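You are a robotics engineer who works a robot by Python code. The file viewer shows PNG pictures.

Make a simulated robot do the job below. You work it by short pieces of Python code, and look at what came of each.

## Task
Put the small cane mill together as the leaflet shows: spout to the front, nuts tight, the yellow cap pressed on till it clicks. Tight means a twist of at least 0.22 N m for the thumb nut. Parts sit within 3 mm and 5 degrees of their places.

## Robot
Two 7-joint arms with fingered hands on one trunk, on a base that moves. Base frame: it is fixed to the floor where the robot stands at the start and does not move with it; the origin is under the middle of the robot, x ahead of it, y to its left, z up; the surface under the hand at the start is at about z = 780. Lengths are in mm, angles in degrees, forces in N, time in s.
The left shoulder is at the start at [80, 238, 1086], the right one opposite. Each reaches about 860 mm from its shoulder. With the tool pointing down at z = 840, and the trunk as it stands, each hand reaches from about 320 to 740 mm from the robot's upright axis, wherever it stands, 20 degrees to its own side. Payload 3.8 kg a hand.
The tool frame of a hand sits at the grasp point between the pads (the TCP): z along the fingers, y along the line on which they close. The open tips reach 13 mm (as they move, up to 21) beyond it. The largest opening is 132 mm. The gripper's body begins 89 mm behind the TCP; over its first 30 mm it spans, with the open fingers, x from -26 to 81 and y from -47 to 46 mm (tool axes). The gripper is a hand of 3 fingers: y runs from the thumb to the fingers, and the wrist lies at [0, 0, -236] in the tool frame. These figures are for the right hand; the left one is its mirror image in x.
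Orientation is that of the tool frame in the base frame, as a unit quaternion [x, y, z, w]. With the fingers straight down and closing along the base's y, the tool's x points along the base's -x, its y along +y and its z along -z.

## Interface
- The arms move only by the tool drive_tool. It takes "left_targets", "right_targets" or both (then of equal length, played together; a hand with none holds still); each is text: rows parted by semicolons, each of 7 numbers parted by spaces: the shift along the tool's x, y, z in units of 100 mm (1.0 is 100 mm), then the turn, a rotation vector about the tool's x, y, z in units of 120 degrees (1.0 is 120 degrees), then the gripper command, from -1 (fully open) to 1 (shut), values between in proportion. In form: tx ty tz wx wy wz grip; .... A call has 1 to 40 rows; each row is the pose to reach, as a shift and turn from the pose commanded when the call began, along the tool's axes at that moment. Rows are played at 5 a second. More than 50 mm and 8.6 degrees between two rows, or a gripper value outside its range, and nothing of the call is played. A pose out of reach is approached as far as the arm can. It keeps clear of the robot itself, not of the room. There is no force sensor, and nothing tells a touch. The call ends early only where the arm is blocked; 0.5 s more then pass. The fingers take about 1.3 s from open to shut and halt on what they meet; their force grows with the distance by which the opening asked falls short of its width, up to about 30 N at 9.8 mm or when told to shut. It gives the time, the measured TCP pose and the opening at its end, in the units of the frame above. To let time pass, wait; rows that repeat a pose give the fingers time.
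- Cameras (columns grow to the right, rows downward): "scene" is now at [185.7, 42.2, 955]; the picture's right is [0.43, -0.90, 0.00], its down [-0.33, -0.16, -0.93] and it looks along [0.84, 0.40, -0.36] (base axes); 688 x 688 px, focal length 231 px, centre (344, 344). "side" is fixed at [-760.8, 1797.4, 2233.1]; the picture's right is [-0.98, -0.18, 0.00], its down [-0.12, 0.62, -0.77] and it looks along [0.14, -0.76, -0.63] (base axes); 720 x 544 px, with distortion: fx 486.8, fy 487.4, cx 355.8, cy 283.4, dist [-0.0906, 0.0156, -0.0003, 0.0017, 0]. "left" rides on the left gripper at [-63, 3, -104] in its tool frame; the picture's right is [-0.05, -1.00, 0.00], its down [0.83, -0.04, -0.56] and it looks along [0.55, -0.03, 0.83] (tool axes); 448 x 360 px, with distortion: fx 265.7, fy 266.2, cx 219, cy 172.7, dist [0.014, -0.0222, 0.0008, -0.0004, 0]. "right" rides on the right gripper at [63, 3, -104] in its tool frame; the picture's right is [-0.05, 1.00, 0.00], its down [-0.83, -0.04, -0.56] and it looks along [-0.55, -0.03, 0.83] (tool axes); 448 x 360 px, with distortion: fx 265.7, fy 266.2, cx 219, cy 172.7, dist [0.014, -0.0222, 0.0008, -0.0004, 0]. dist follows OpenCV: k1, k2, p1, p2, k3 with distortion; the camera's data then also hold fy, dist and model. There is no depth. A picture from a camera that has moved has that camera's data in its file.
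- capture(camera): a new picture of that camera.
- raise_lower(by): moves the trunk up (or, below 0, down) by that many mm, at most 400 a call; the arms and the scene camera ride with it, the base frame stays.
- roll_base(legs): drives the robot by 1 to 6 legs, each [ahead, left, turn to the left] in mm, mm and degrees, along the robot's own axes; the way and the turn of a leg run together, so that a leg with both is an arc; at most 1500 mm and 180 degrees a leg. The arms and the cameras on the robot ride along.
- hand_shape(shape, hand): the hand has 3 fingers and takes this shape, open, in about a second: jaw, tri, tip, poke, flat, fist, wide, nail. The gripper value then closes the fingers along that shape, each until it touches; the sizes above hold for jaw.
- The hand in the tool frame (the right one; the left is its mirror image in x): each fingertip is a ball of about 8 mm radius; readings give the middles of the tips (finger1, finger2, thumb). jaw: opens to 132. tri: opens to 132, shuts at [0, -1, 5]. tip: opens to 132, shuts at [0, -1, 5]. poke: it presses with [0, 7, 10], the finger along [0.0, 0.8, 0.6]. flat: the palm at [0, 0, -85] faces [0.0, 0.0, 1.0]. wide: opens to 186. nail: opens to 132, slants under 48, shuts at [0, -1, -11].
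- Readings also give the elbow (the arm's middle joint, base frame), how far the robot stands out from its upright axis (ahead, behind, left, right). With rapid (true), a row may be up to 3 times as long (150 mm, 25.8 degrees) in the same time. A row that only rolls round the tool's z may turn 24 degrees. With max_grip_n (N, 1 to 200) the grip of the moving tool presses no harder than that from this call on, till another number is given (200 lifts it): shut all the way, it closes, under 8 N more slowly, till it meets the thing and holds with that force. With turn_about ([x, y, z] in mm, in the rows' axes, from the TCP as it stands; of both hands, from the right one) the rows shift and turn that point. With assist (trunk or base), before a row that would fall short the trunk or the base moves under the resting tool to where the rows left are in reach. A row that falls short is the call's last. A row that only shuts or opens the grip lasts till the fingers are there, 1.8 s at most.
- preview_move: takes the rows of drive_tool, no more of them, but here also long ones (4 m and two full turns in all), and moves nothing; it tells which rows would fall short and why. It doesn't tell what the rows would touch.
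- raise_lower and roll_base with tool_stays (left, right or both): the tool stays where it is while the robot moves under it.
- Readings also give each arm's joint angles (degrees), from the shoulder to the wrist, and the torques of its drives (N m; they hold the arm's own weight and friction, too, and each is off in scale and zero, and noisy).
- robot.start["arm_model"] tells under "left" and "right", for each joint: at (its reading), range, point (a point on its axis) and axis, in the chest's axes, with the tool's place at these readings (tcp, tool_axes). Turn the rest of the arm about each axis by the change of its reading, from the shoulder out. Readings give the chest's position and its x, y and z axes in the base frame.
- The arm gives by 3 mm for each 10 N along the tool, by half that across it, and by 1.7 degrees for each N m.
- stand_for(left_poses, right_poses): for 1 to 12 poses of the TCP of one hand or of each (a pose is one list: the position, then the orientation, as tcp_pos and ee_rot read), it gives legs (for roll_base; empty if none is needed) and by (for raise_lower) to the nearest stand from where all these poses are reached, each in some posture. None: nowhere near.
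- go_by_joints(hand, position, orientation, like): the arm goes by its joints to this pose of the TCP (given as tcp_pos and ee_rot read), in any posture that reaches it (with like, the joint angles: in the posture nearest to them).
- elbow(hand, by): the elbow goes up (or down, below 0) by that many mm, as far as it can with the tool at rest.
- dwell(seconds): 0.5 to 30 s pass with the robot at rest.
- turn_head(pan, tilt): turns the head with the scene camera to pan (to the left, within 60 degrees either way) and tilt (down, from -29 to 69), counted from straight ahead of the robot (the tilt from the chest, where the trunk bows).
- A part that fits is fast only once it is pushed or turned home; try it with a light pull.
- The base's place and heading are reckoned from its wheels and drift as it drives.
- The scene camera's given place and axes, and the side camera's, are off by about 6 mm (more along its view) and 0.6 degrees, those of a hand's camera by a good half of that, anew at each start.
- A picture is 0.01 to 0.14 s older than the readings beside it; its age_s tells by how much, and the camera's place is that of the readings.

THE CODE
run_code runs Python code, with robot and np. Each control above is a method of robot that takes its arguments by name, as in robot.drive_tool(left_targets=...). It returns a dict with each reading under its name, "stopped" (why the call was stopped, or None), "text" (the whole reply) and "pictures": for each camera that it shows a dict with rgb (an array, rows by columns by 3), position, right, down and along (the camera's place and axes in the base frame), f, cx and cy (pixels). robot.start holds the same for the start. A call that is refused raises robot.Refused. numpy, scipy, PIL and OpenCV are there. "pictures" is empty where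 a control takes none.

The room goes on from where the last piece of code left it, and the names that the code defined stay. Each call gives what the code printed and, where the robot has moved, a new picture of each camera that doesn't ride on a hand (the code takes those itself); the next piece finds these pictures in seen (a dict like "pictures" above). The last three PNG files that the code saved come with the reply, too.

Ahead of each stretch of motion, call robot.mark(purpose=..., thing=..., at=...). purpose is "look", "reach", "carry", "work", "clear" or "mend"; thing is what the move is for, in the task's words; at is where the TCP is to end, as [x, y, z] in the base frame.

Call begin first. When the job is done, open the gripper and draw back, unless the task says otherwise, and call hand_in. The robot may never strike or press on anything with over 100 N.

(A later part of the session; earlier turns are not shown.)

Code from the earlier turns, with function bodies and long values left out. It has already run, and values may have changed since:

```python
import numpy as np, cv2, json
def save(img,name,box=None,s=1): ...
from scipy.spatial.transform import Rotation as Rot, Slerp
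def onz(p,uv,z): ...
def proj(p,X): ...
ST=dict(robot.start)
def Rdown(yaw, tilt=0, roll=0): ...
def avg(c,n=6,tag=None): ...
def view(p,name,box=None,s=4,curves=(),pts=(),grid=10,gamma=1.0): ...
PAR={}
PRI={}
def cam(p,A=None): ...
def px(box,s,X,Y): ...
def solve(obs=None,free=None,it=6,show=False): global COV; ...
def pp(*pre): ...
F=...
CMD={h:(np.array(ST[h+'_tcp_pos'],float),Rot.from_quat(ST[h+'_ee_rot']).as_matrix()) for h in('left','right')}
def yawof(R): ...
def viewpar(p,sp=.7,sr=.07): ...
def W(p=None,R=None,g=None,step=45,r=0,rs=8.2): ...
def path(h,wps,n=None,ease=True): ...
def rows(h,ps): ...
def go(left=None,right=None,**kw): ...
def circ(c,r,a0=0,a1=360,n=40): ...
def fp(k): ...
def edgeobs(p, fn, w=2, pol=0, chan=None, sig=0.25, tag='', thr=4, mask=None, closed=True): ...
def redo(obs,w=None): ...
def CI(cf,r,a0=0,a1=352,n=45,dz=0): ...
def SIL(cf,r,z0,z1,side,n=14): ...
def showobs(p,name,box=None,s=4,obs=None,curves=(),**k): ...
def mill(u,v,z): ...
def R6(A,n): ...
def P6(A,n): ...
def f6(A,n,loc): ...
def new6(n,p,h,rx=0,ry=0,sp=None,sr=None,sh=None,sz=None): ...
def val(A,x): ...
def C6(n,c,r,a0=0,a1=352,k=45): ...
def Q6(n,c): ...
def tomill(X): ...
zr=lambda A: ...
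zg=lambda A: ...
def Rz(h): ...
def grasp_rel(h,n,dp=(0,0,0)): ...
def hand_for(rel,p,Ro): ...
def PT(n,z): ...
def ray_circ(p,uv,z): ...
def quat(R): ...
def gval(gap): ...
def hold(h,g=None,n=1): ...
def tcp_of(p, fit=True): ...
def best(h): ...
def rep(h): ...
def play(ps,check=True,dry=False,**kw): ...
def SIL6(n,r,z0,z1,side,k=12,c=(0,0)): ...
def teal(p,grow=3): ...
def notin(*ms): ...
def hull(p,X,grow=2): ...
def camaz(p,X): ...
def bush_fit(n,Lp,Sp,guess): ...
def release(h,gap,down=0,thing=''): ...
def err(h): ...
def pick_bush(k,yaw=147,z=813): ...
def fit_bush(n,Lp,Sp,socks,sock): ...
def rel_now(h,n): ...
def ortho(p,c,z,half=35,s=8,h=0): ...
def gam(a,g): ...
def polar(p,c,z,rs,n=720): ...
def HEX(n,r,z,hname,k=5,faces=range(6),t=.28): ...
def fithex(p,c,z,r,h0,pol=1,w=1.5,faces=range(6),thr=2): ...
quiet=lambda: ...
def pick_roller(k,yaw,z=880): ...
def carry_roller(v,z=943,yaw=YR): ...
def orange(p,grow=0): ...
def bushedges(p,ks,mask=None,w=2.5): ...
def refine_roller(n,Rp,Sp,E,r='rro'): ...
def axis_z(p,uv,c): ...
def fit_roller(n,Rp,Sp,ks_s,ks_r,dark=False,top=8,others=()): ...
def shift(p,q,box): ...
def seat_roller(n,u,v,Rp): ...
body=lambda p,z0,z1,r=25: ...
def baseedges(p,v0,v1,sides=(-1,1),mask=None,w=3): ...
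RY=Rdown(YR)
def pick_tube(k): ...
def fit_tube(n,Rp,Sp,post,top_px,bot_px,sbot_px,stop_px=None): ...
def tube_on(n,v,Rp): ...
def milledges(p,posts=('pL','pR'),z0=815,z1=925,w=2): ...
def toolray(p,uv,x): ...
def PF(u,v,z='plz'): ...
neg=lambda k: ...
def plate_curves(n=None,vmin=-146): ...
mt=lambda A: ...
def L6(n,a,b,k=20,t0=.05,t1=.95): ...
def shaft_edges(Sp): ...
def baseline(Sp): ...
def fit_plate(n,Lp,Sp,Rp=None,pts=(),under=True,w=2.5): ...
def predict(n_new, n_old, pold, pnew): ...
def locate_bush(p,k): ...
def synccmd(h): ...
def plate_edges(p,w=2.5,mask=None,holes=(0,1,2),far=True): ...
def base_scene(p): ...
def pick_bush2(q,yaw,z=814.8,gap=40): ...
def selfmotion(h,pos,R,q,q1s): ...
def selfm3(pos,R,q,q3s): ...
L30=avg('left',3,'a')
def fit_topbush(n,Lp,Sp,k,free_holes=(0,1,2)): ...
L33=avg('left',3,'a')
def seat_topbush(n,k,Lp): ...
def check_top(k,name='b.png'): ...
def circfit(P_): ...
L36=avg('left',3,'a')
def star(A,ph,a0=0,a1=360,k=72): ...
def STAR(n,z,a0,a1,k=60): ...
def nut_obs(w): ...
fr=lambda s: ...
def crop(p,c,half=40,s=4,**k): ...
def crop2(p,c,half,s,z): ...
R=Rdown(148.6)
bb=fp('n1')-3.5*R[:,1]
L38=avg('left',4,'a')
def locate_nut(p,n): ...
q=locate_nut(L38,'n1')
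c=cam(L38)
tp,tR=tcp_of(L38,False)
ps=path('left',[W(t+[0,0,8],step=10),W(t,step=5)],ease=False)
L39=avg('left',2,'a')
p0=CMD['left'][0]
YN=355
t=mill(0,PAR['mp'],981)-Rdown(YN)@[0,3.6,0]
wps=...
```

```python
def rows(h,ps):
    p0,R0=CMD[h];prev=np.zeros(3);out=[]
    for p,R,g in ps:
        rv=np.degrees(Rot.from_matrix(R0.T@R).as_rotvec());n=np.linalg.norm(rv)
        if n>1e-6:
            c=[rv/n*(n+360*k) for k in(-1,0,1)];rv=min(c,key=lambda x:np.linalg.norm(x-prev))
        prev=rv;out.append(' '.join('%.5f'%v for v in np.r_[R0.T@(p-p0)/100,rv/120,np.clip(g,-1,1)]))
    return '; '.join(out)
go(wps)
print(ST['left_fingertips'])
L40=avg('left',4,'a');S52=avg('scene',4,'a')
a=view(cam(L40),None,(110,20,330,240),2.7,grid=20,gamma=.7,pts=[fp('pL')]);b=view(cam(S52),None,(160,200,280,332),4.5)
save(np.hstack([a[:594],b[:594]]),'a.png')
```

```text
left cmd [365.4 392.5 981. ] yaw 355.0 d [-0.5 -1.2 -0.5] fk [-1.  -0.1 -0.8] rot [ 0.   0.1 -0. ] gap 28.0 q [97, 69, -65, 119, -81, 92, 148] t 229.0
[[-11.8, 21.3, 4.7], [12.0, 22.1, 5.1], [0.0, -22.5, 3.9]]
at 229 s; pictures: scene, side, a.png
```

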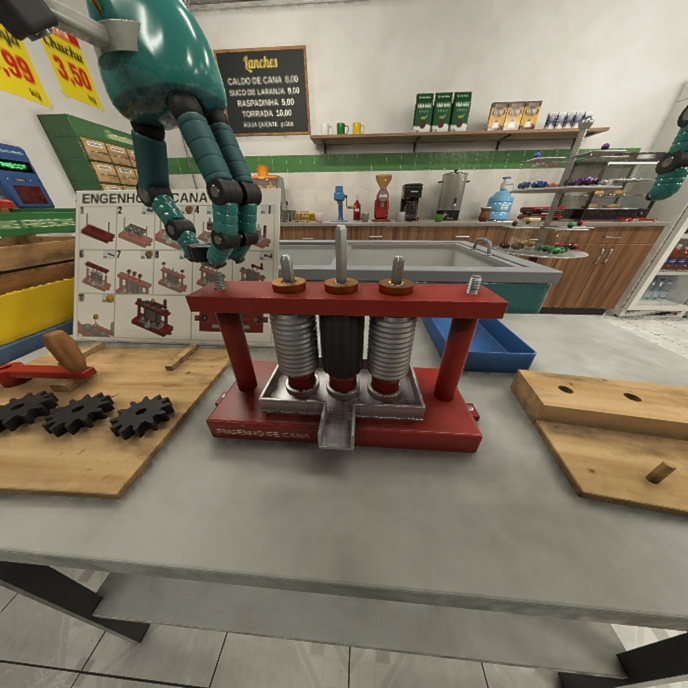

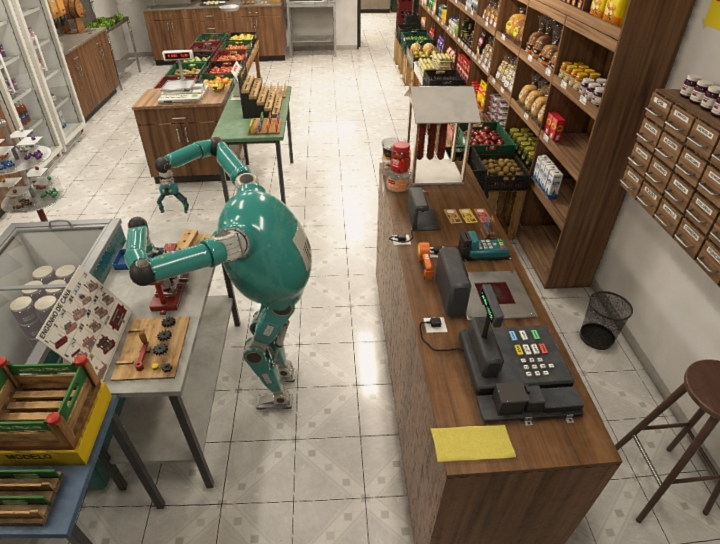

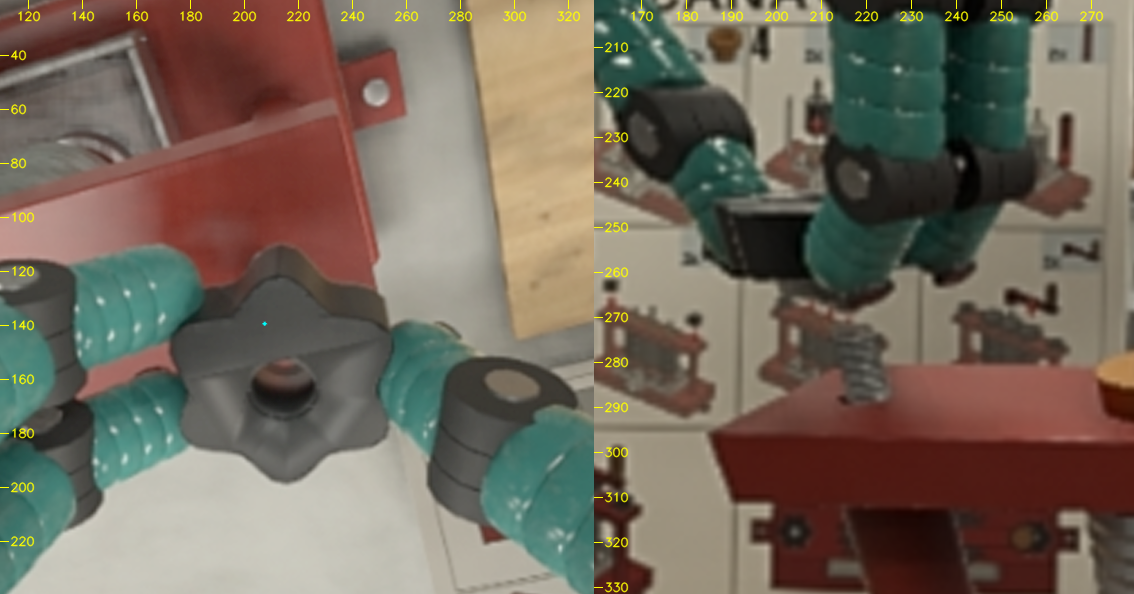

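```python
def STAR6(n,z,a0,a1,k=60): return lambda A,o=None: f6(A,n,star(A,0,a0,a1,k)+[0,0,z])
def fit_nut(n,Lp,Sp,post,hrel):
    p,R=tcp_of(Lp,False);new6(n,p+R@[0,2.5,-1.5],yawof(R)+hrel,sr=1.5,sz=1.5)
    viewpar(Lp);viewpar(Sp,1,.1);tl=teal(Lp,3);ts=teal(Sp,2)
    az=camaz(Lp,P6(PAR,n))-PAR[n+'h'];azs=camaz(Sp,P6(PAR,n))-PAR[n+'h']
    def nut_e(w): return edgeobs(Lp,STAR6(n,0,az+95,az+265),w,1,tag='far',mask=notin(tl),thr=8)+edgeobs(Lp,STAR6(n,-13,az-50,az+50,40),w,1,chan=[1,0,0],tag='near',mask=notin(tl),thr=6,sig=.4)+edgeobs(Lp,C6(n,(0,0,0),'nri',az-75,az+75,14),w,0,tag='hole')
    with quiet(): solve(nut_e(5),lambda s:s in(n+'x',n+'y',n+'h'))
    E=nut_e(2)+edgeobs(Sp,STAR6(n,-13,azs-75,azs+75,40),3,1,tag='near',mask=notin(ts),thr=8,sig=.5)+edgeobs(Sp,STAR6(n,0,azs+110,azs+250,30),3,1,tag='far',mask=notin(ts),thr=8,sig=.5)
    E+=plate_edges(Sp,2.5,notin(ts),holes=())+base_scene(Sp)
    for sd in(-1,1): E+=edgeobs(Sp,SIL(F[post],'mpr',944,953,sd,8),2,closed=False,tag='post',sig=.5)
    hb=hull(Lp,np.r_[f6(PAR,n,circ([0,0,0],20)),f6(PAR,n,circ([0,0,-13],20))],3);m=notin(teal(Lp,4),hb)
    s=1 if post=='pL' else -1;pl=lambda A:s*A['Pl']
    E+=edgeobs(Lp,L6('PL',(neg('Pw'),s*60,0),(neg('Pw'),pl,0),30),4,closed=False,tag='front',mask=m,thr=3)
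    E+=edgeobs(Lp,L6('PL',('Pw',s*60,0),('Pw',pl,0),30),4,closed=False,tag='back',mask=m,chan=[1,-1,0],thr=8)
    E+=edgeobs(Lp,L6('PL',(neg('Pw'),pl,0),('Pw',pl,0),30),4,closed=False,tag='end',mask=m,thr=4)
    E+=edgeobs(Lp,CI(F['cL' if s>0 else 'cR'],3.6,n=20),4,0,chan=[-1,1,1],tag='screw',mask=m,sig=.4)
    fr=lambda s:s.startswith((n,'v%d_'%Lp['id'],'v%d_'%Sp['id']))
    solve(E,fr);redo(E,1.5);solve(E,fr);pp(n,'v%d_'%Lp['id']);print(tomill(f6(PAR,n,[[0,0,0],[0,0,-19]])),'post',s*PAR['mp'])
    u,v=proj(cam(Sp),P6(PAR,n))[0].astype(int)
    b=showobs(Lp,None,(110,20,330,240),2.7,obs=E,gamma=.7);c=showobs(Sp,None,(u-40,v-12,u+40,v+62),8.03,obs=E,gamma=.7,curves=[f6(PAR,n,circ([0,0,-19],7))])
    save(np.hstack([b[:594],c[:594]]),'a.png');return E
E=fit_nut('N1',L40,S52,'pL',0)
```

```text
median abs px 0.22
median abs px 0.20
N1x=364.53(0.14)  N1y=391.88(0.28)  N1z=983.08(0.16)  N1h=359.08(0.43)  N1rx=0.28(0.44)  N1ry=1.31(0.37)  v136_0=-0.76(0.34)  v136_1=0.71(0.20)  v136_2=0.25(0.27)  v136_3=-0.03(0.06)  v136_4=-0.05(0.06)  v136_5=-0.03(0.07)
[[  0.11 128.38 983.08]
 [ -0.29 128.58 964.08]] post 125.40318326854026
at 229 s; pictures: a.png
```

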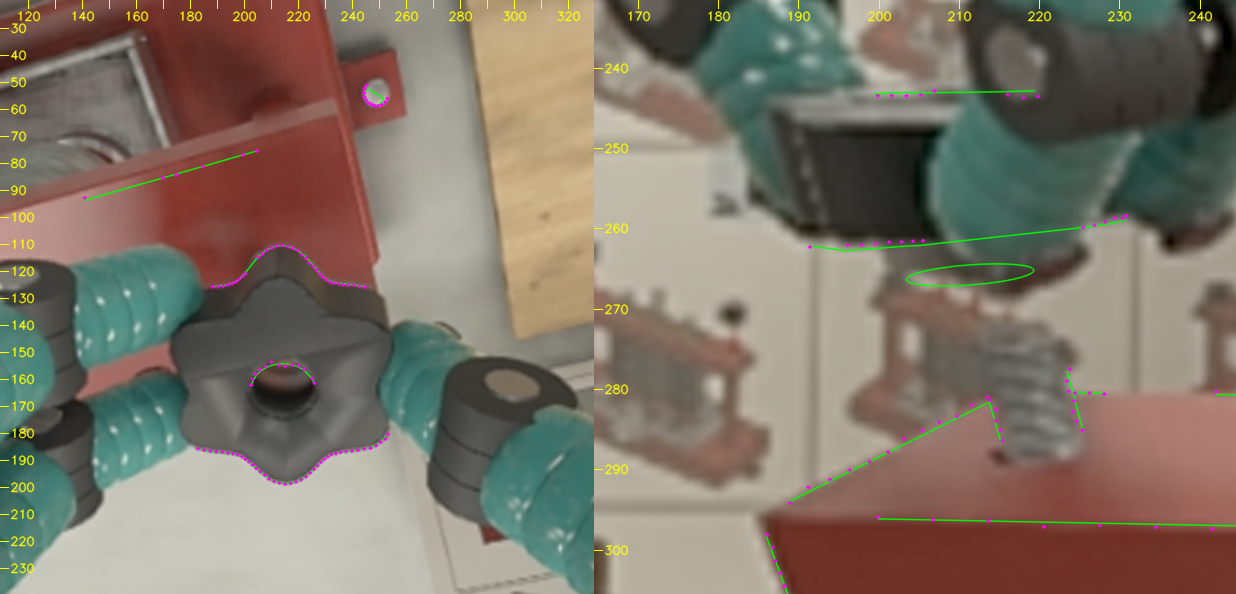

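```python
view(cam(L40),'a.png',(60,10,290,190),5,grid=10,gamma=.8,curves=plate_curves('PL')+[f6(PAR,'PL',[[-PAR['Pw'],v,-PAR['Pt']] for v in(40,PAR['Pl'])])]+[circ(fp('pLb'),11.6)],pts=[fp('cL'),fp('FL'),fp('BL')]);
```

```text
at 229 s; pictures: a.png
```

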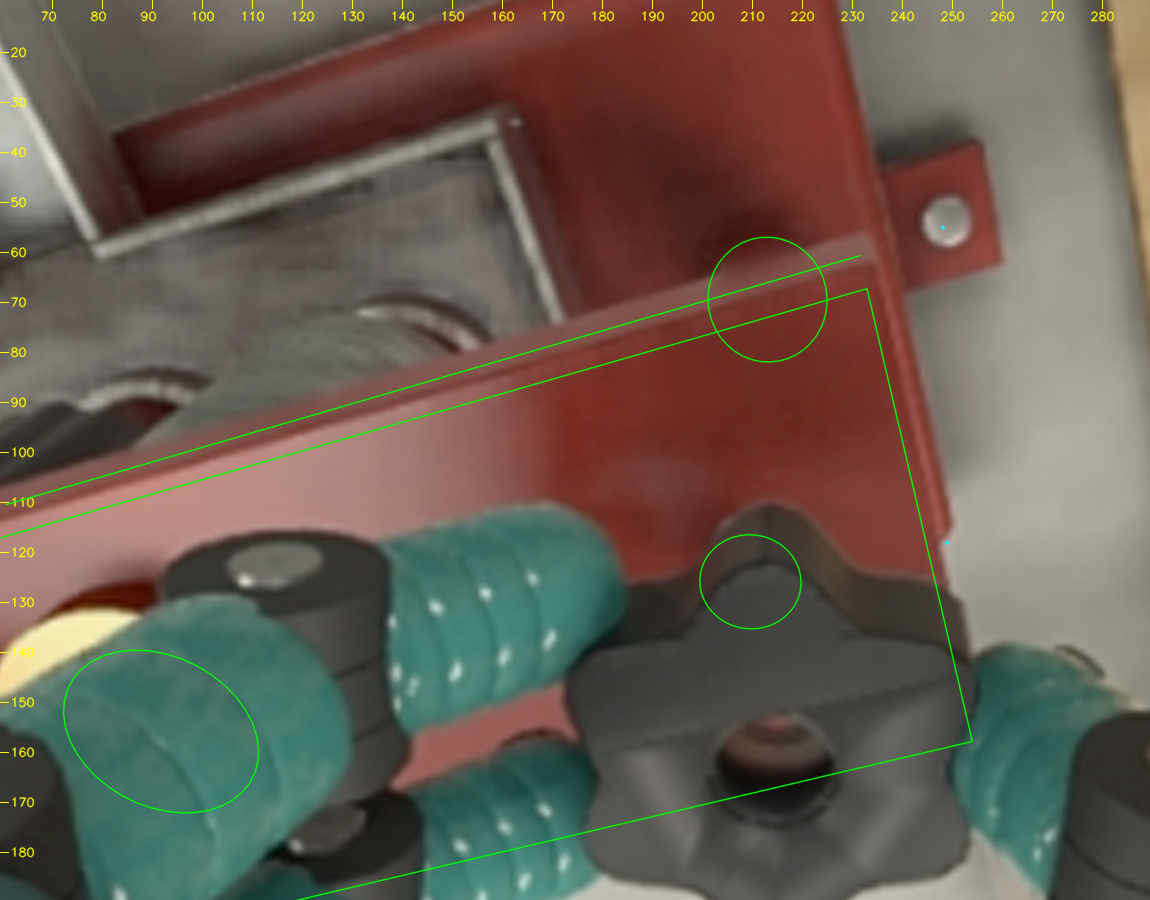

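```python
for p in(L30,L33,L36): print(p['id'],[round(PAR[f'v{p["id"]}_{i}'],2) for i in range(6)])
n='N1';Lp,Sp=L40,S52
for i in range(3): PRI[f'v{Lp["id"]}_{i}']=(0,2.5)
Ek=[o for o in E if not(o['p'] is Lp and o['tag'] in('front','back','end','screw'))]
pts=[dict(p=Lp,fn=fn,uv=np.atleast_2d(px((60,10),5,*xy)),n=None,sig=.6,tag='c') for fn,xy in((Q6('PL',(neg('Pw'),'Pl',0)),(873,261)),(Q6('PL',(neg('Pw'),'Pl',mt)),(866,233)),(F['cL'],(946,221)))]
fr=lambda s:s.startswith((n,'v%d_'%Lp['id'],'v%d_'%Sp['id']))
solve(Ek+pts,fr)
hb=hull(Lp,np.r_[f6(PAR,n,circ([0,0,0],20)),f6(PAR,n,circ([0,0,-13],20))],3);m=notin(teal(Lp,4),hb)
E2=edgeobs(Lp,L6('PL',(neg('Pw'),40,0),(neg('Pw'),'Pl',0),40),1.5,closed=False,tag='front',mask=m,thr=4)+edgeobs(Lp,L6('PL',(neg('Pw'),40,mt),(neg('Pw'),'Pl',mt),40),1.5,closed=False,tag='front low',mask=m,thr=4)+edgeobs(Lp,L6('PL',('Pw',60,0),('Pw','Pl',0),30),3,closed=False,tag='back',mask=m,chan=[1,-1,0],thr=8)
E2+=edgeobs(Lp,CI(F['cL'],3.6,n=20),2,0,chan=[-1,1,1],tag='screw',mask=m,sig=.4)
solve(Ek+pts+E2,fr);pp(n,'v%d_'%Lp['id']);print(tomill(f6(PAR,n,[[0,0,0],[0,0,-19]])))
a=showobs(Lp,None,(60,10,290,230),3,obs=Ek+pts+E2,curves=plate_curves('PL'),gamma=.8);b=showobs(Sp,None,(170,228,260,308),660/80,obs=Ek,gamma=.7,curves=[f6(PAR,n,circ([0,0,-19],9)),circ(fp('pL'),4.8)])
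save(np.hstack([a,b]),'a.png')
```

```text
109 [np.float64(-0.22), np.float64(0.94), np.float64(-1.83), np.float64(0.01), np.float64(-0.04), np.float64(0.09)]
117 [np.float64(0.59), np.float64(1.03), np.float64(-2.05), np.float64(0.03), np.float64(0.0), np.float64(0.06)]
125 [np.float64(-0.17), np.float64(0.81), np.float64(-2.09), np.float64(0.03), np.float64(-0.01), np.float64(0.03)]
median abs px 0.20
median abs px 0.26
N1x=366.89(0.15)  N1y=391.23(0.20)  N1z=982.95(0.17)  N1h=358.89(0.43)  N1rx=0.27(0.45)  N1ry=1.41(0.38)  v136_0=-1.32(0.27)  v136_1=2.77(0.21)  v136_2=1.76(0.30)  v136_3=0.04(0.06)  v136_4=-0.07(0.06)  v136_5=0.12(0.05)
[[  2.25 127.2  982.95]
 [  1.82 127.4  963.96]]
at 229 s; pictures: a.png
```

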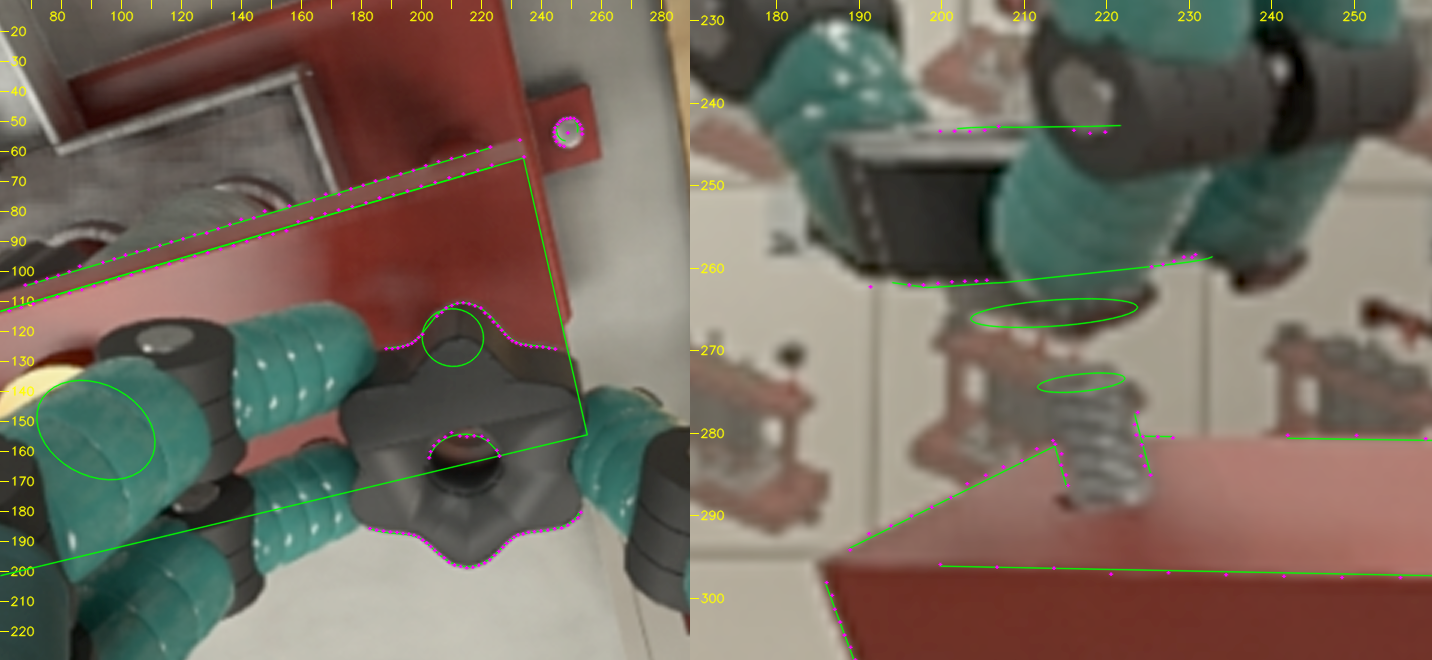

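```python
tp,tR=tcp_of(L40);print('nut in tool',tR.T@(P6(PAR,'N1')-tp))
PAR['N1ry']=.7;rel=grasp_rel('left','N1');e0=err('left');hN=PAR['N1h']
go([W(*hand_for(rel,mill(0,PAR['mp'],977)+.4*e0,Rz(hN)),step=3)],check=False)
L41=avg('left',4,'a');S53=avg('scene',4,'a')
def refit_nut(n,nold,Lold,Lp,Sp,post,show=True):
    viewpar(Lp,2.5);viewpar(Sp,1,.1)
    for i in range(6): PAR[f'v{Lp["id"]}_{i}']=PAR[f'v{Lold["id"]}_{i}']
    predict(n,nold,Lold,Lp);tl=teal(Lp,3);ts=teal(Sp,2);s=1 if post=='pL' else -1;pl=lambda A:s*A['Pl']
    az=camaz(Lp,P6(PAR,n))-PAR[n+'h'];azs=camaz(Sp,P6(PAR,n))-PAR[n+'h']
    E=edgeobs(Lp,STAR6(n,0,az+95,az+265),2,1,tag='far',mask=notin(tl),thr=8)+edgeobs(Lp,STAR6(n,-13,az-50,az+50,40),2,1,chan=[1,0,0],tag='near',mask=notin(tl),thr=6,sig=.4)
    E+=edgeobs(Sp,STAR6(n,-13,azs-110,azs+110,60),2,1,tag='near',mask=notin(ts),thr=12,sig=.5)+edgeobs(Sp,STAR6(n,0,azs+100,azs+260,30),2,1,tag='far',mask=notin(ts),thr=12,sig=.5)
    E+=plate_edges(Sp,2.5,notin(ts),holes=())+base_scene(Sp)
    hb=hull(Lp,np.r_[f6(PAR,n,circ([0,0,0],20)),f6(PAR,n,circ([0,0,-13],20))],3);m=notin(teal(Lp,4),hb)
    E+=edgeobs(Lp,L6('PL',(neg('Pw'),s*40,0),(neg('Pw'),pl,0),40),2.2,closed=False,tag='front',mask=m,thr=4)+edgeobs(Lp,L6('PL',(neg('Pw'),s*40,mt),(neg('Pw'),pl,mt),40),2.2,closed=False,tag='front low',mask=m,thr=4)
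    E+=edgeobs(Lp,L6('PL',(neg('Pw'),pl,0),('Pw',pl,0),30),2,closed=False,tag='end',mask=m,thr=2.5)
    E+=edgeobs(Lp,CI(F['cL' if s>0 else 'cR'],3.6,n=20),3,0,chan=[-1,1,1],tag='screw',mask=m,sig=.3)
    fr=lambda s:s.startswith((n,'v%d_'%Lp['id'],'v%d_'%Sp['id']))
    solve(E,fr);redo(E,1.3);solve(E,fr);pp(n,'v%d_'%Lp['id']);print(tomill(f6(PAR,n,[[0,0,0],[0,0,-19]])))
    u,v=proj(cam(Sp),P6(PAR,n))[0].astype(int)
    a=showobs(Lp,None,(110,10,300,210),3,obs=E,gamma=.8);b=showobs(Sp,None,(u-40,v-15,u+40,v+60),8,obs=E,gamma=.7,curves=[f6(PAR,n,circ([0,0,-19],11))])
    save(np.hstack([a,b]),'a.png');return E
E=refit_nut('N2','N1',L40,L41,S53,'pL')
```

```text
nut in tool [-0.69  1.54 -2.92]
left cmd [363.4 390.  974.8] yaw 355.0 d [-1.1 -0.2 -0.5] fk [-0.7 -0.6  0.2] rot [ 0.   0.1 -0. ] gap 28.0 q [96, 69, -65, 120, -82, 91, 149] t 229.9
median abs px 0.22
median abs px 0.20
v138_0=-1.43(0.15)  v138_1=3.64(0.19)  v138_2=0.95(0.34)  v138_3=0.07(0.05)  v138_4=-0.01(0.05)  v138_5=0.14(0.05)  N2x=365.49(0.16)  N2y=387.22(0.14)  N2z=977.27(0.17)  N2h=-1.42(0.49)  N2rx=-0.46(0.63)  N2ry=1.25(0.76)
[[ -0.05 123.62 977.27]
 [ -0.49 123.59 958.28]]
at 230 s; pictures: scene, side, a.png
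```

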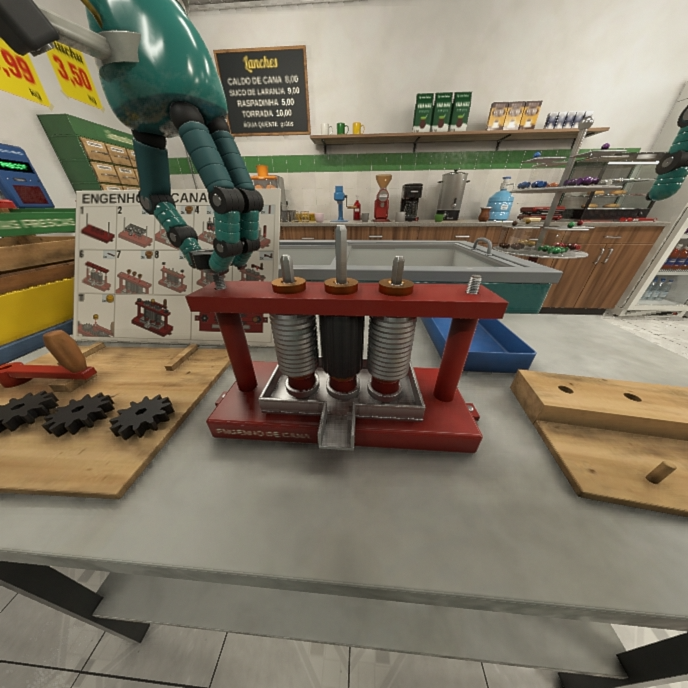

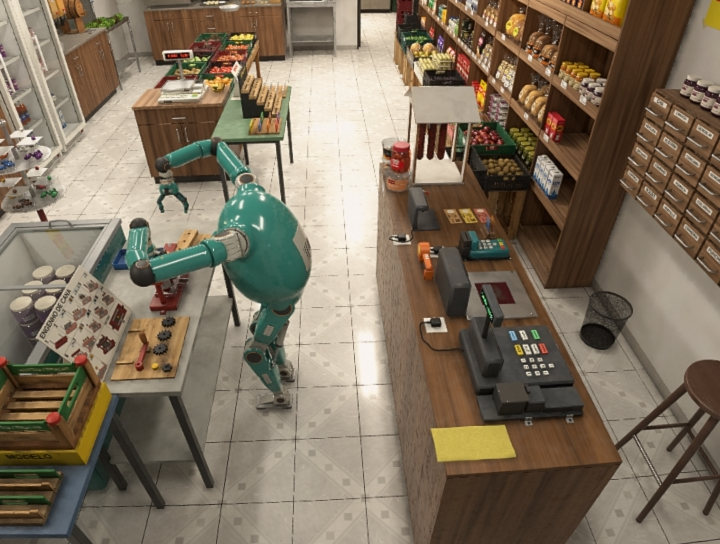

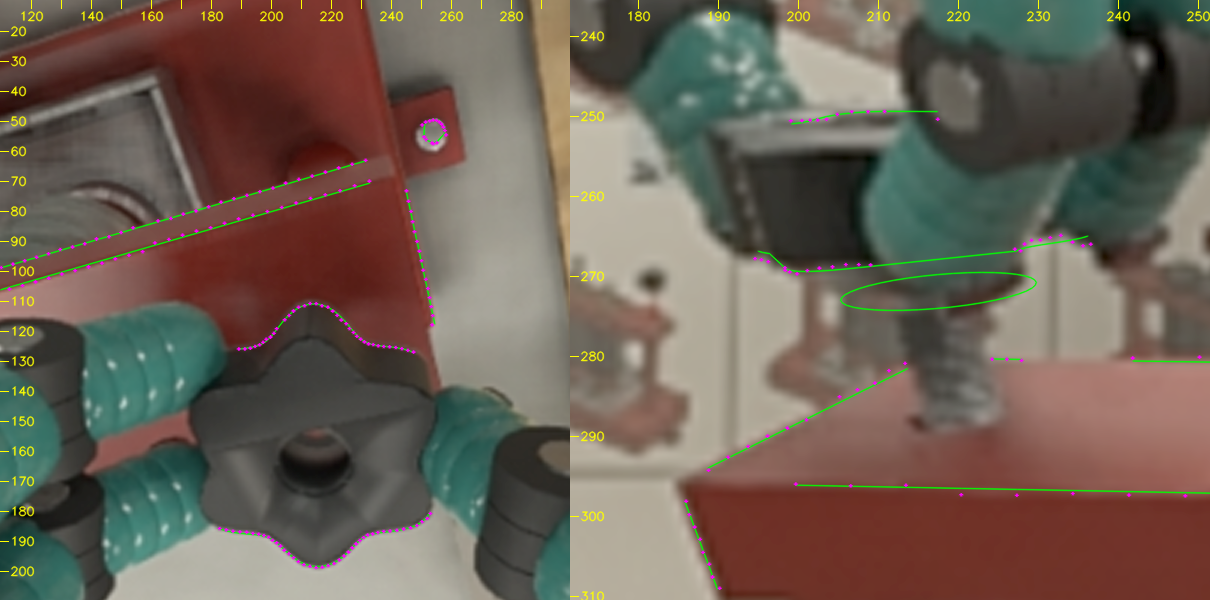

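```python
import inspect
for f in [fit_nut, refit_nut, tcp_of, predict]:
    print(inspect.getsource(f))
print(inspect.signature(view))
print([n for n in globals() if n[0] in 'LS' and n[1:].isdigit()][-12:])
view(cam(L41),'a.png',(100,0,400,260),3,grid=20)
```

```text
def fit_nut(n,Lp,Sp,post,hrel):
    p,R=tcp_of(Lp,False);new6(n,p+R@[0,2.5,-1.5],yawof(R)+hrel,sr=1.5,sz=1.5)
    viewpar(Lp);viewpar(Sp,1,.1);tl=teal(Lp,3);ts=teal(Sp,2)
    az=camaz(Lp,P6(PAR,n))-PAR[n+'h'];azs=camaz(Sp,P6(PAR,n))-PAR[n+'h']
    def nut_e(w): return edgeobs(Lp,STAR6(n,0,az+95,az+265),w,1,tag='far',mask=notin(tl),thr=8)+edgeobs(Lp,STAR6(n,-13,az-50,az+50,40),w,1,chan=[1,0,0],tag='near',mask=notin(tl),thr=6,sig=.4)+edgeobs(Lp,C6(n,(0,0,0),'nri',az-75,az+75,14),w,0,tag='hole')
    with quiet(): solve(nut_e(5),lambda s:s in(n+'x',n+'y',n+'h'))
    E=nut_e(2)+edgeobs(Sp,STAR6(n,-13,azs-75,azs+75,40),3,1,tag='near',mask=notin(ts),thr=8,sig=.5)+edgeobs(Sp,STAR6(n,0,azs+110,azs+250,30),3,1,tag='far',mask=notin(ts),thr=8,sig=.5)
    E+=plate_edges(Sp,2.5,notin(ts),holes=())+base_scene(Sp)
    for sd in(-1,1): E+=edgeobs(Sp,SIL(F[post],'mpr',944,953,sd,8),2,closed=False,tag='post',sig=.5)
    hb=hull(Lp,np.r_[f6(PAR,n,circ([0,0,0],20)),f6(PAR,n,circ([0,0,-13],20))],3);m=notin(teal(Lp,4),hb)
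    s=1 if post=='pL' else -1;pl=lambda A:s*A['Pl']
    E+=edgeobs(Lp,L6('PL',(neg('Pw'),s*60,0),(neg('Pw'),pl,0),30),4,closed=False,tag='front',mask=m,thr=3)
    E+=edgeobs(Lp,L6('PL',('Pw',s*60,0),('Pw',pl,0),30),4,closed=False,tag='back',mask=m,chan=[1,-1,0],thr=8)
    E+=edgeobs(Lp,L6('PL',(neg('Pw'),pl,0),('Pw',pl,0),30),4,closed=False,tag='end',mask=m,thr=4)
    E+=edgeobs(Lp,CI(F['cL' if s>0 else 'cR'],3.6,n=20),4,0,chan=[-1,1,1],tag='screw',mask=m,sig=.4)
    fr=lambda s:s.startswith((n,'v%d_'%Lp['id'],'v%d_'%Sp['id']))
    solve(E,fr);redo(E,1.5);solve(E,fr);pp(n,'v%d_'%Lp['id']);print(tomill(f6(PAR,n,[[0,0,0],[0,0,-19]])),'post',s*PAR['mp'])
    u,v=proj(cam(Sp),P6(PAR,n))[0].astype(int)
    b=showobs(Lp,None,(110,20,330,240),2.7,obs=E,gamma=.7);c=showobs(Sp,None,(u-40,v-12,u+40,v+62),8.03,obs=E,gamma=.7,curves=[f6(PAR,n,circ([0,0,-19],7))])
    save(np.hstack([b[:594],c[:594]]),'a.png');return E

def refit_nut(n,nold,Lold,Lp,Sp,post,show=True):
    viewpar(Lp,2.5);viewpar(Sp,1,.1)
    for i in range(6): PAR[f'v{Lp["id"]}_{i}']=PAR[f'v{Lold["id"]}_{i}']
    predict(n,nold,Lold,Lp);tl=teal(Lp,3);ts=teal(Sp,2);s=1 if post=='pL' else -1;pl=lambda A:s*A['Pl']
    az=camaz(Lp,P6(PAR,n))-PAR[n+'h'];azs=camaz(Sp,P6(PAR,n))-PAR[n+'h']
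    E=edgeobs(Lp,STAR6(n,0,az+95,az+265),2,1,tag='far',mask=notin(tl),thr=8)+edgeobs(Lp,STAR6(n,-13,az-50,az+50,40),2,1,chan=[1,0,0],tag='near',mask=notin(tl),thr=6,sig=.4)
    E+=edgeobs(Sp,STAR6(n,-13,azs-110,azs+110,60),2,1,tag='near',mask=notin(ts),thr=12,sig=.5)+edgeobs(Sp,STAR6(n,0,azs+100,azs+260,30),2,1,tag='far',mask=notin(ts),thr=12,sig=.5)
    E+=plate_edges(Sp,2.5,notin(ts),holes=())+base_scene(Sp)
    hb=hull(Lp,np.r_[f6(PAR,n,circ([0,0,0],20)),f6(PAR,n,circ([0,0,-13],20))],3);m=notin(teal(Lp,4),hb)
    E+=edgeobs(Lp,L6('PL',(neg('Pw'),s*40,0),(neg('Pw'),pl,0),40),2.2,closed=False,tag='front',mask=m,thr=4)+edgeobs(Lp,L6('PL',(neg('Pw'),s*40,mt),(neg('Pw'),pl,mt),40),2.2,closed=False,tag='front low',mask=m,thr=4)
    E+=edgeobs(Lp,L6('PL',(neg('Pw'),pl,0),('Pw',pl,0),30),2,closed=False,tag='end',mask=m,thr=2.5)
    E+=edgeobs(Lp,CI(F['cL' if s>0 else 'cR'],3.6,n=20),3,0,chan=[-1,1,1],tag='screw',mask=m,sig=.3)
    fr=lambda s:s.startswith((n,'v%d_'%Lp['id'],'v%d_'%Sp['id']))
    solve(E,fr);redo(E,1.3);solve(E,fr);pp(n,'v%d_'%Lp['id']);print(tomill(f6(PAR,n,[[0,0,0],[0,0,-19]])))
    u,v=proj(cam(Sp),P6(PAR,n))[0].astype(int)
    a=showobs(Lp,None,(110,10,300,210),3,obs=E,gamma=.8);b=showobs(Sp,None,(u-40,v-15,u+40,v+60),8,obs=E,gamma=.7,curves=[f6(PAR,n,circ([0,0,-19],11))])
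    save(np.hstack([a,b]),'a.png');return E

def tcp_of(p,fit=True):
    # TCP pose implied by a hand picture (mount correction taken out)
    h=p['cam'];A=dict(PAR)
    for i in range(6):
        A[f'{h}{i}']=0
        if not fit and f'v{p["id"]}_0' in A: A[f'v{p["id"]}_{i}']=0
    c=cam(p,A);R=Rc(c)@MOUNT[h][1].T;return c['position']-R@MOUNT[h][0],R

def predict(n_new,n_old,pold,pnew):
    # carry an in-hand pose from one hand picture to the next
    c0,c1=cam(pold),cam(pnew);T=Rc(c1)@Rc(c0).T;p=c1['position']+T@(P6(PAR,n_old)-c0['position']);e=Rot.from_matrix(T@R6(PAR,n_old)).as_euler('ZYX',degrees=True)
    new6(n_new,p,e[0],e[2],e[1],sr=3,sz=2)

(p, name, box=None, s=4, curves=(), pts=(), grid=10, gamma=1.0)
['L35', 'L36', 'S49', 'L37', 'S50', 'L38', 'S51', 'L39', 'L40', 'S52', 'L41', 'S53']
at 230 s; pictures: a.png
```

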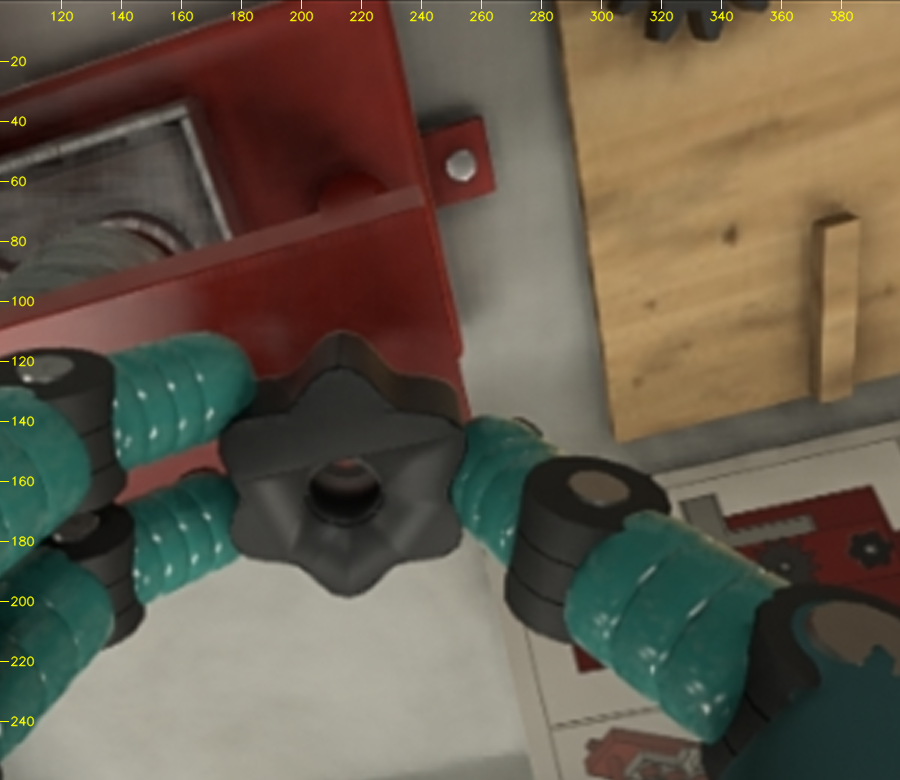

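```python
pp('v%d_'%L41['id']);pp('v%d_'%L40['id']);pp('N1','N2')
a=view(cam(L41),None,(200,30,280,150),7,curves=plate_curves('PL')+[circ(F['cL'](PAR),3.6)] if callable(F['cL']) else plate_curves('PL'),gamma=.7)
b=view(cam(L41),None,(200,30,280,150),7,gamma=.7)
save(np.hstack([a,b]),'a.png')
```

```text
v138_0=-1.43(0.15)  v138_1=3.64(0.19)  v138_2=0.95(0.34)  v138_3=0.07(0.05)  v138_4=-0.01(0.05)  v138_5=0.14(0.05)
v136_0=-1.32(0.00)  v136_1=2.77(0.00)  v136_2=1.76(0.00)  v136_3=0.04(0.00)  v136_4=-0.07(0.00)  v136_5=0.12(0.00)
N1x=366.89(0.00)  N1y=391.23(0.00)  N1z=982.95(0.00)  N1h=358.89(0.00)  N1rx=0.27(0.00)  N1ry=0.70(0.00)  N2x=365.49(0.16)  N2y=387.22(0.14)  N2z=977.27(0.17)  N2h=-1.42(0.49)  N2rx=-0.46(0.63)  N2ry=1.25(0.76)
at 230 s; pictures: a.png
```

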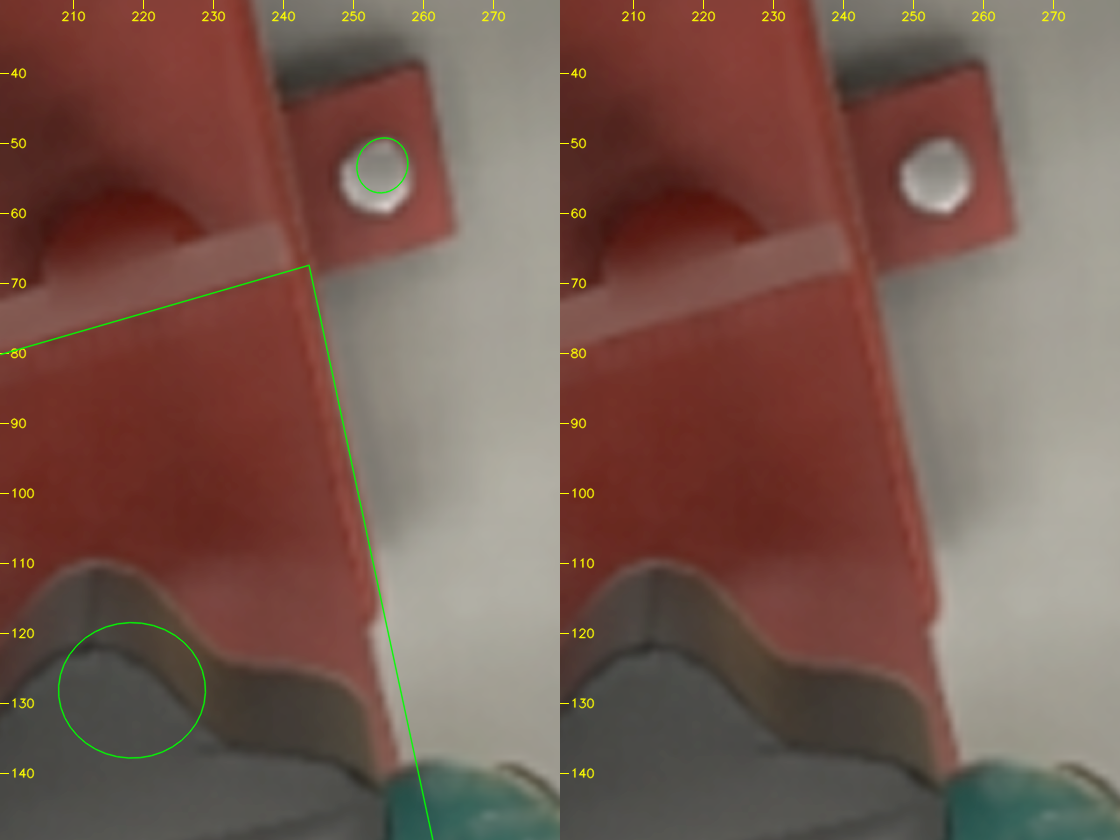

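```python
def ptobs(p,fn,uv,sig=.4,tag='pt'): return [dict(p=p,fn=fn,uv=np.atleast_2d(np.array(uv,float)),n=None,sig=sig,tag=tag)]
Lp,Sp,n=L41,S53,'N2'
tl=teal(Lp,3);ts=teal(Sp,2);s=1;pl=lambda A:s*A['Pl']
E0=ptobs(Lp,lambda A,o=None:f6(A,'PL',[[-A['Pw'],A['Pl'],0]]),[241,68.2],.3)
with quiet(): solve(E0,lambda s:s in('v138_0','v138_1'))
predict('N2','N1',L40,L41)
az=camaz(Lp,P6(PAR,n))-PAR[n+'h'];azs=camaz(Sp,P6(PAR,n))-PAR[n+'h']
E=edgeobs(Lp,STAR6(n,0,az+95,az+265),2,1,tag='far',mask=notin(tl),thr=8)+edgeobs(Lp,STAR6(n,-13,az-50,az+50,40),2,1,chan=[1,0,0],tag='near',mask=notin(tl),thr=6,sig=.4)
E+=edgeobs(Sp,STAR6(n,-13,azs-110,azs+110,60),2,1,tag='near',mask=notin(ts),thr=12,sig=.5)+edgeobs(Sp,STAR6(n,0,azs+100,azs+260,30),2,1,tag='far',mask=notin(ts),thr=12,sig=.5)
E+=plate_edges(Sp,2.5,notin(ts),holes=())+base_scene(Sp)
hb=hull(Lp,np.r_[f6(PAR,n,circ([0,0,0],20)),f6(PAR,n,circ([0,0,-13],20))],3);m=notin(teal(Lp,4),hb)
E+=edgeobs(Lp,L6('PL',(neg('Pw'),s*40,0),(neg('Pw'),pl,0),40),2.2,closed=False,tag='front',mask=m,thr=4)+edgeobs(Lp,L6('PL',(neg('Pw'),s*40,mt),(neg('Pw'),pl,mt),40),2.2,closed=False,tag='front low',mask=m,thr=4)
E+=edgeobs(Lp,L6('PL',(neg('Pw'),pl,0),('Pw',pl,0),40),2,closed=False,tag='end',mask=lambda uv:(uv[:,1]>121)&(uv[:,1]<137),thr=2.5)
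E+=edgeobs(Lp,CI(F['cL'],4.6,n=20),3,0,chan=[-1,1,1],tag='screw',mask=m,sig=.5)+E0
fr=lambda s:s.startswith((n,'v%d_'%Lp['id'],'v%d_'%Sp['id']))
solve(E,fr);pp(n,'v%d_'%Lp['id']);print(tomill(f6(PAR,n,[[0,0,0],[0,0,-19]])), tomill(f6(PAR,'PL',[[0,125.4,0]])),tomill(F['pL'](PAR)) if callable(F['pL']) else '')
u,v=proj(cam(Sp),P6(PAR,n))[0].astype(int)
a=showobs(Lp,None,(110,10,300,210),3,obs=E,gamma=.8);b=showobs(Sp,None,(u-40,v-15,u+40,v+60),8,obs=E,gamma=.7,curves=[f6(PAR,n,circ([0,0,-19],11))])
save(np.hstack([a,b]),'a.png')
```

```text
median abs px 0.23
v138_0=-0.08(0.17)  v138_1=3.38(0.20)  v138_2=0.71(0.33)  v138_3=0.08(0.06)  v138_4=-0.06(0.06)  v138_5=0.11(0.05)  N2x=365.13(0.16)  N2y=388.53(0.15)  N2z=977.27(0.19)  N2h=-1.54(0.51)  N2rx=-0.79(0.72)  N2ry=0.86(0.73)
[[ -0.1  124.99 977.27]
 [ -0.44 124.81 958.27]] [[ -0.35 125.34 942.22]] [[  0.   125.4  956.12]]
at 230 s; pictures: a.png
```

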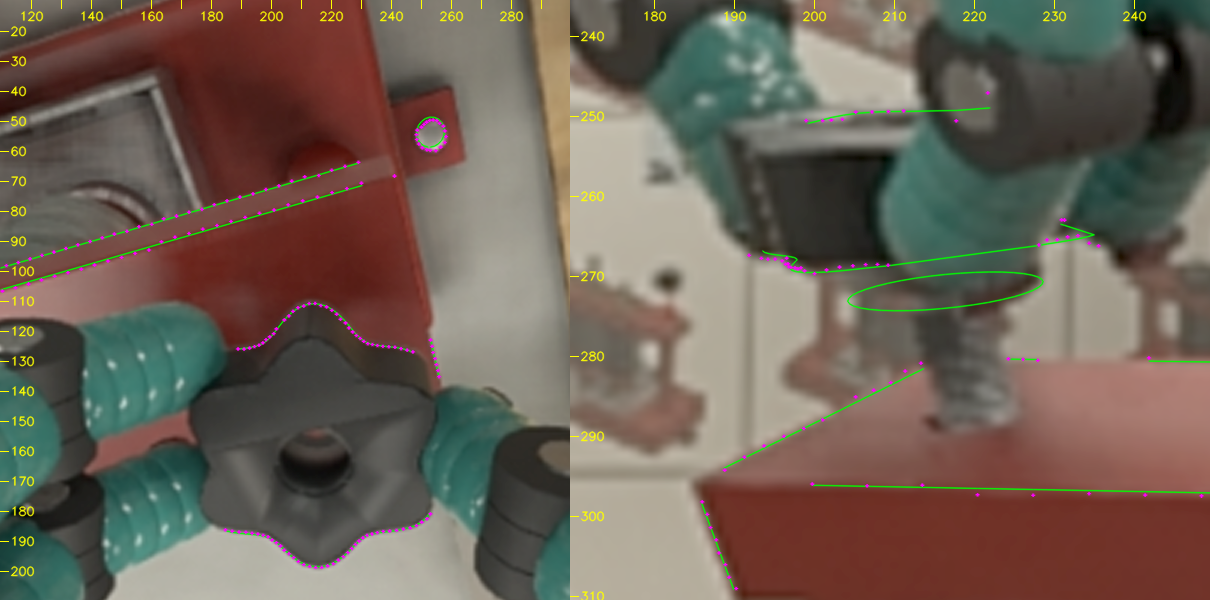

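```python
p0,R0=CMD['left'];d=mill(0.3,0.45,0)-mill(0,0,0)
tq0=np.array(ST['left_joint torques']);print(tq0)
p1=p0+d-[0,0,5.2]
robot.mark(purpose='carry',thing='thumb nut',at=p1.tolist())
play({'left':[(p0+d-[0,0,1.5],R0,1.),(p0+d-[0,0,3.5],R0,1.),(p1,R0,1.)]},max_grip_n=20)
print(np.array(ST['left_joint torques'])-tq0)
L42=avg('left',3,'a');S54=avg('scene',4,'a')
u,v=proj(cam(S54),mill(0,125.4,960))[0].astype(int)
a=view(cam(S53),None,(u-35,v-35,u+35,v+35),8,gamma=.7);b=view(cam(S54),None,(u-35,v-35,u+35,v+35),8,gamma=.7)
save(np.hstack([a,b]),'a.png')
print(shift(L41,L42,(180,115,250,195)),shift(L41,L42,(130,60,230,105)))
```

```text
[11.9   3.83  6.83 -0.62 -0.03 -0.03  0.01]
left cmd [363.6 390.5 969.6] yaw 355.0 d [0.5 1.6 0.6] fk [-1.1  1.2  1.3] rot [-0.2  0.3 -0. ] gap 28.2 q [96, 69, -66, 120, -82, 91, 148] t 231.0
[-1.07  1.04 -1.02 -0.18 -0.04  0.45 -0.04]
(np.int64(0), np.int64(1), 0.99) (np.int64(-2), np.int64(1), 0.97)
at 231 s; pictures: scene, side, a.png
```

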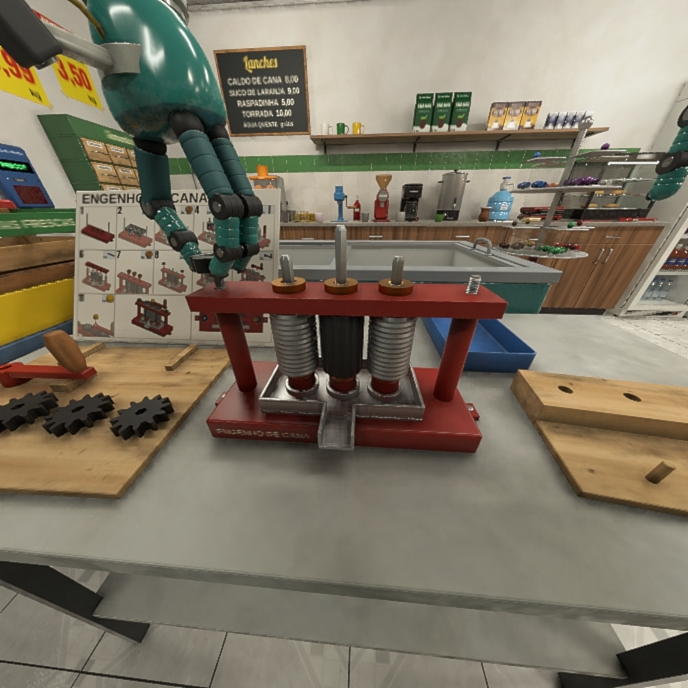

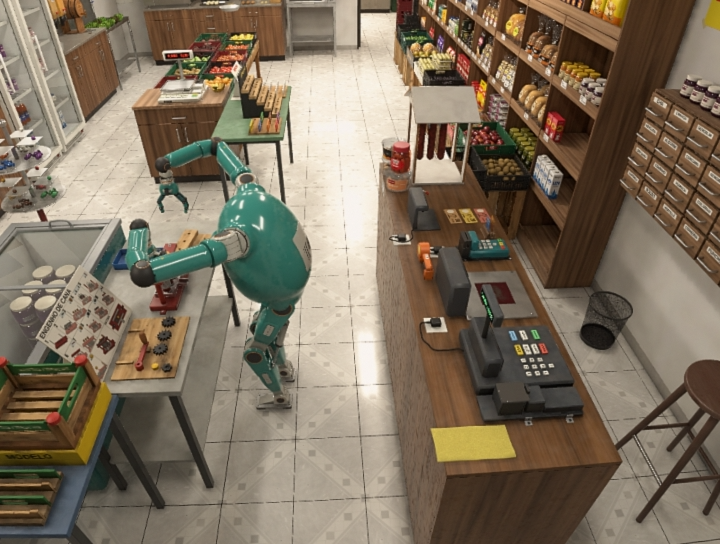

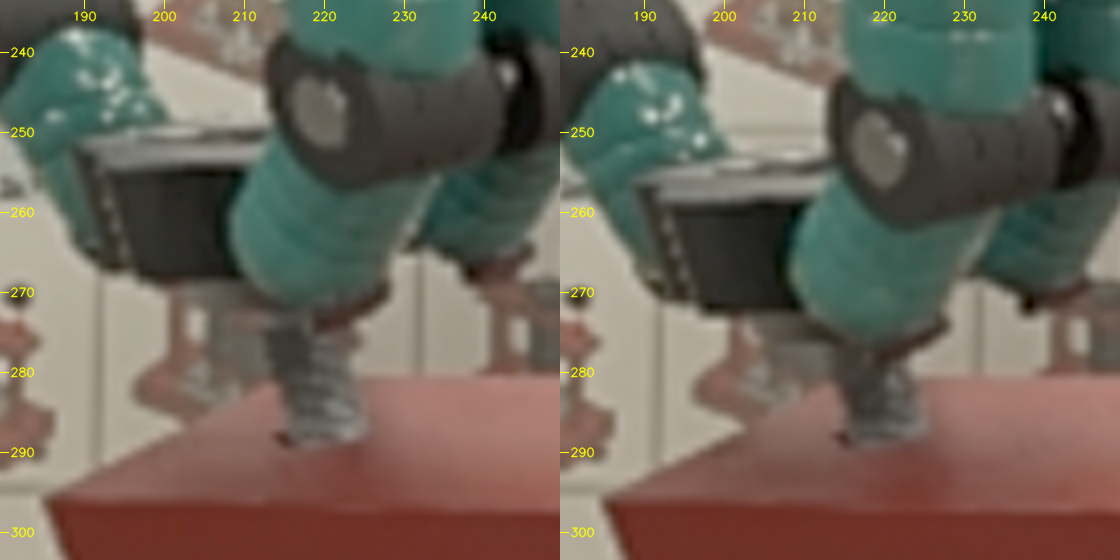

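```python
def subshift(p,q,box,m=10,mask=None):
    a,b=[cv2.cvtColor(x['rgb'],cv2.COLOR_RGB2GRAY).astype(np.float32) for x in(p,q)]
    x0,y0,x1,y1=box;r=cv2.matchTemplate(b[y0-m:y1+m,x0-m:x1+m],a[y0:y1,x0:x1],cv2.TM_CCOEFF_NORMED)
    j,i=np.unravel_index(r.argmax(),r.shape)
    f=lambda l,c,r_:.5*(l-r_)/(l-2*c+r_)
    try: return np.round([i-m+f(*r[j,i-1:i+2]),j-m+f(*r[j-1:j+2,i]),r.max()],2)
    except: return np.round([i-m,j-m,r.max()],2)
print('nut in hand cam',subshift(L41,L42,(195,135,240,195)),'finger',subshift(L41,L42,(135,120,175,150)),'thumb',subshift(L41,L42,(255,140,300,180)))
print('scene nut',subshift(S53,S54,(192,251,208,268)),'finger',subshift(S53,S54,(214,238,240,256)),'plate',subshift(S53,S54,(183,285,205,305)))
a=view(cam(L41),None,(150,50,290,210),4,gamma=.7);b=view(cam(L42),None,(150,50,290,210),4,gamma=.7)
save(np.hstack([a,b]),'a.png')
print(proj(cam(S54),np.array([mill(0,125.4,z) for z in(942.3,950,956.1,961.3,975)])))
```

```text
nut in hand cam [0.07 0.49 0.99] finger [-0.01  0.09  1.  ] thumb [-0.02  0.03  1.  ]
scene nut [0.44 4.06 0.97] finger [0.04 5.   0.94] plate [-0.08  0.09  0.99]
[[220.43 286.59]
 [218.33 279.1 ]
 [216.62 272.99]
 [215.12 267.66]
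 [211.01 252.98]]
at 231 s; pictures: a.png
```

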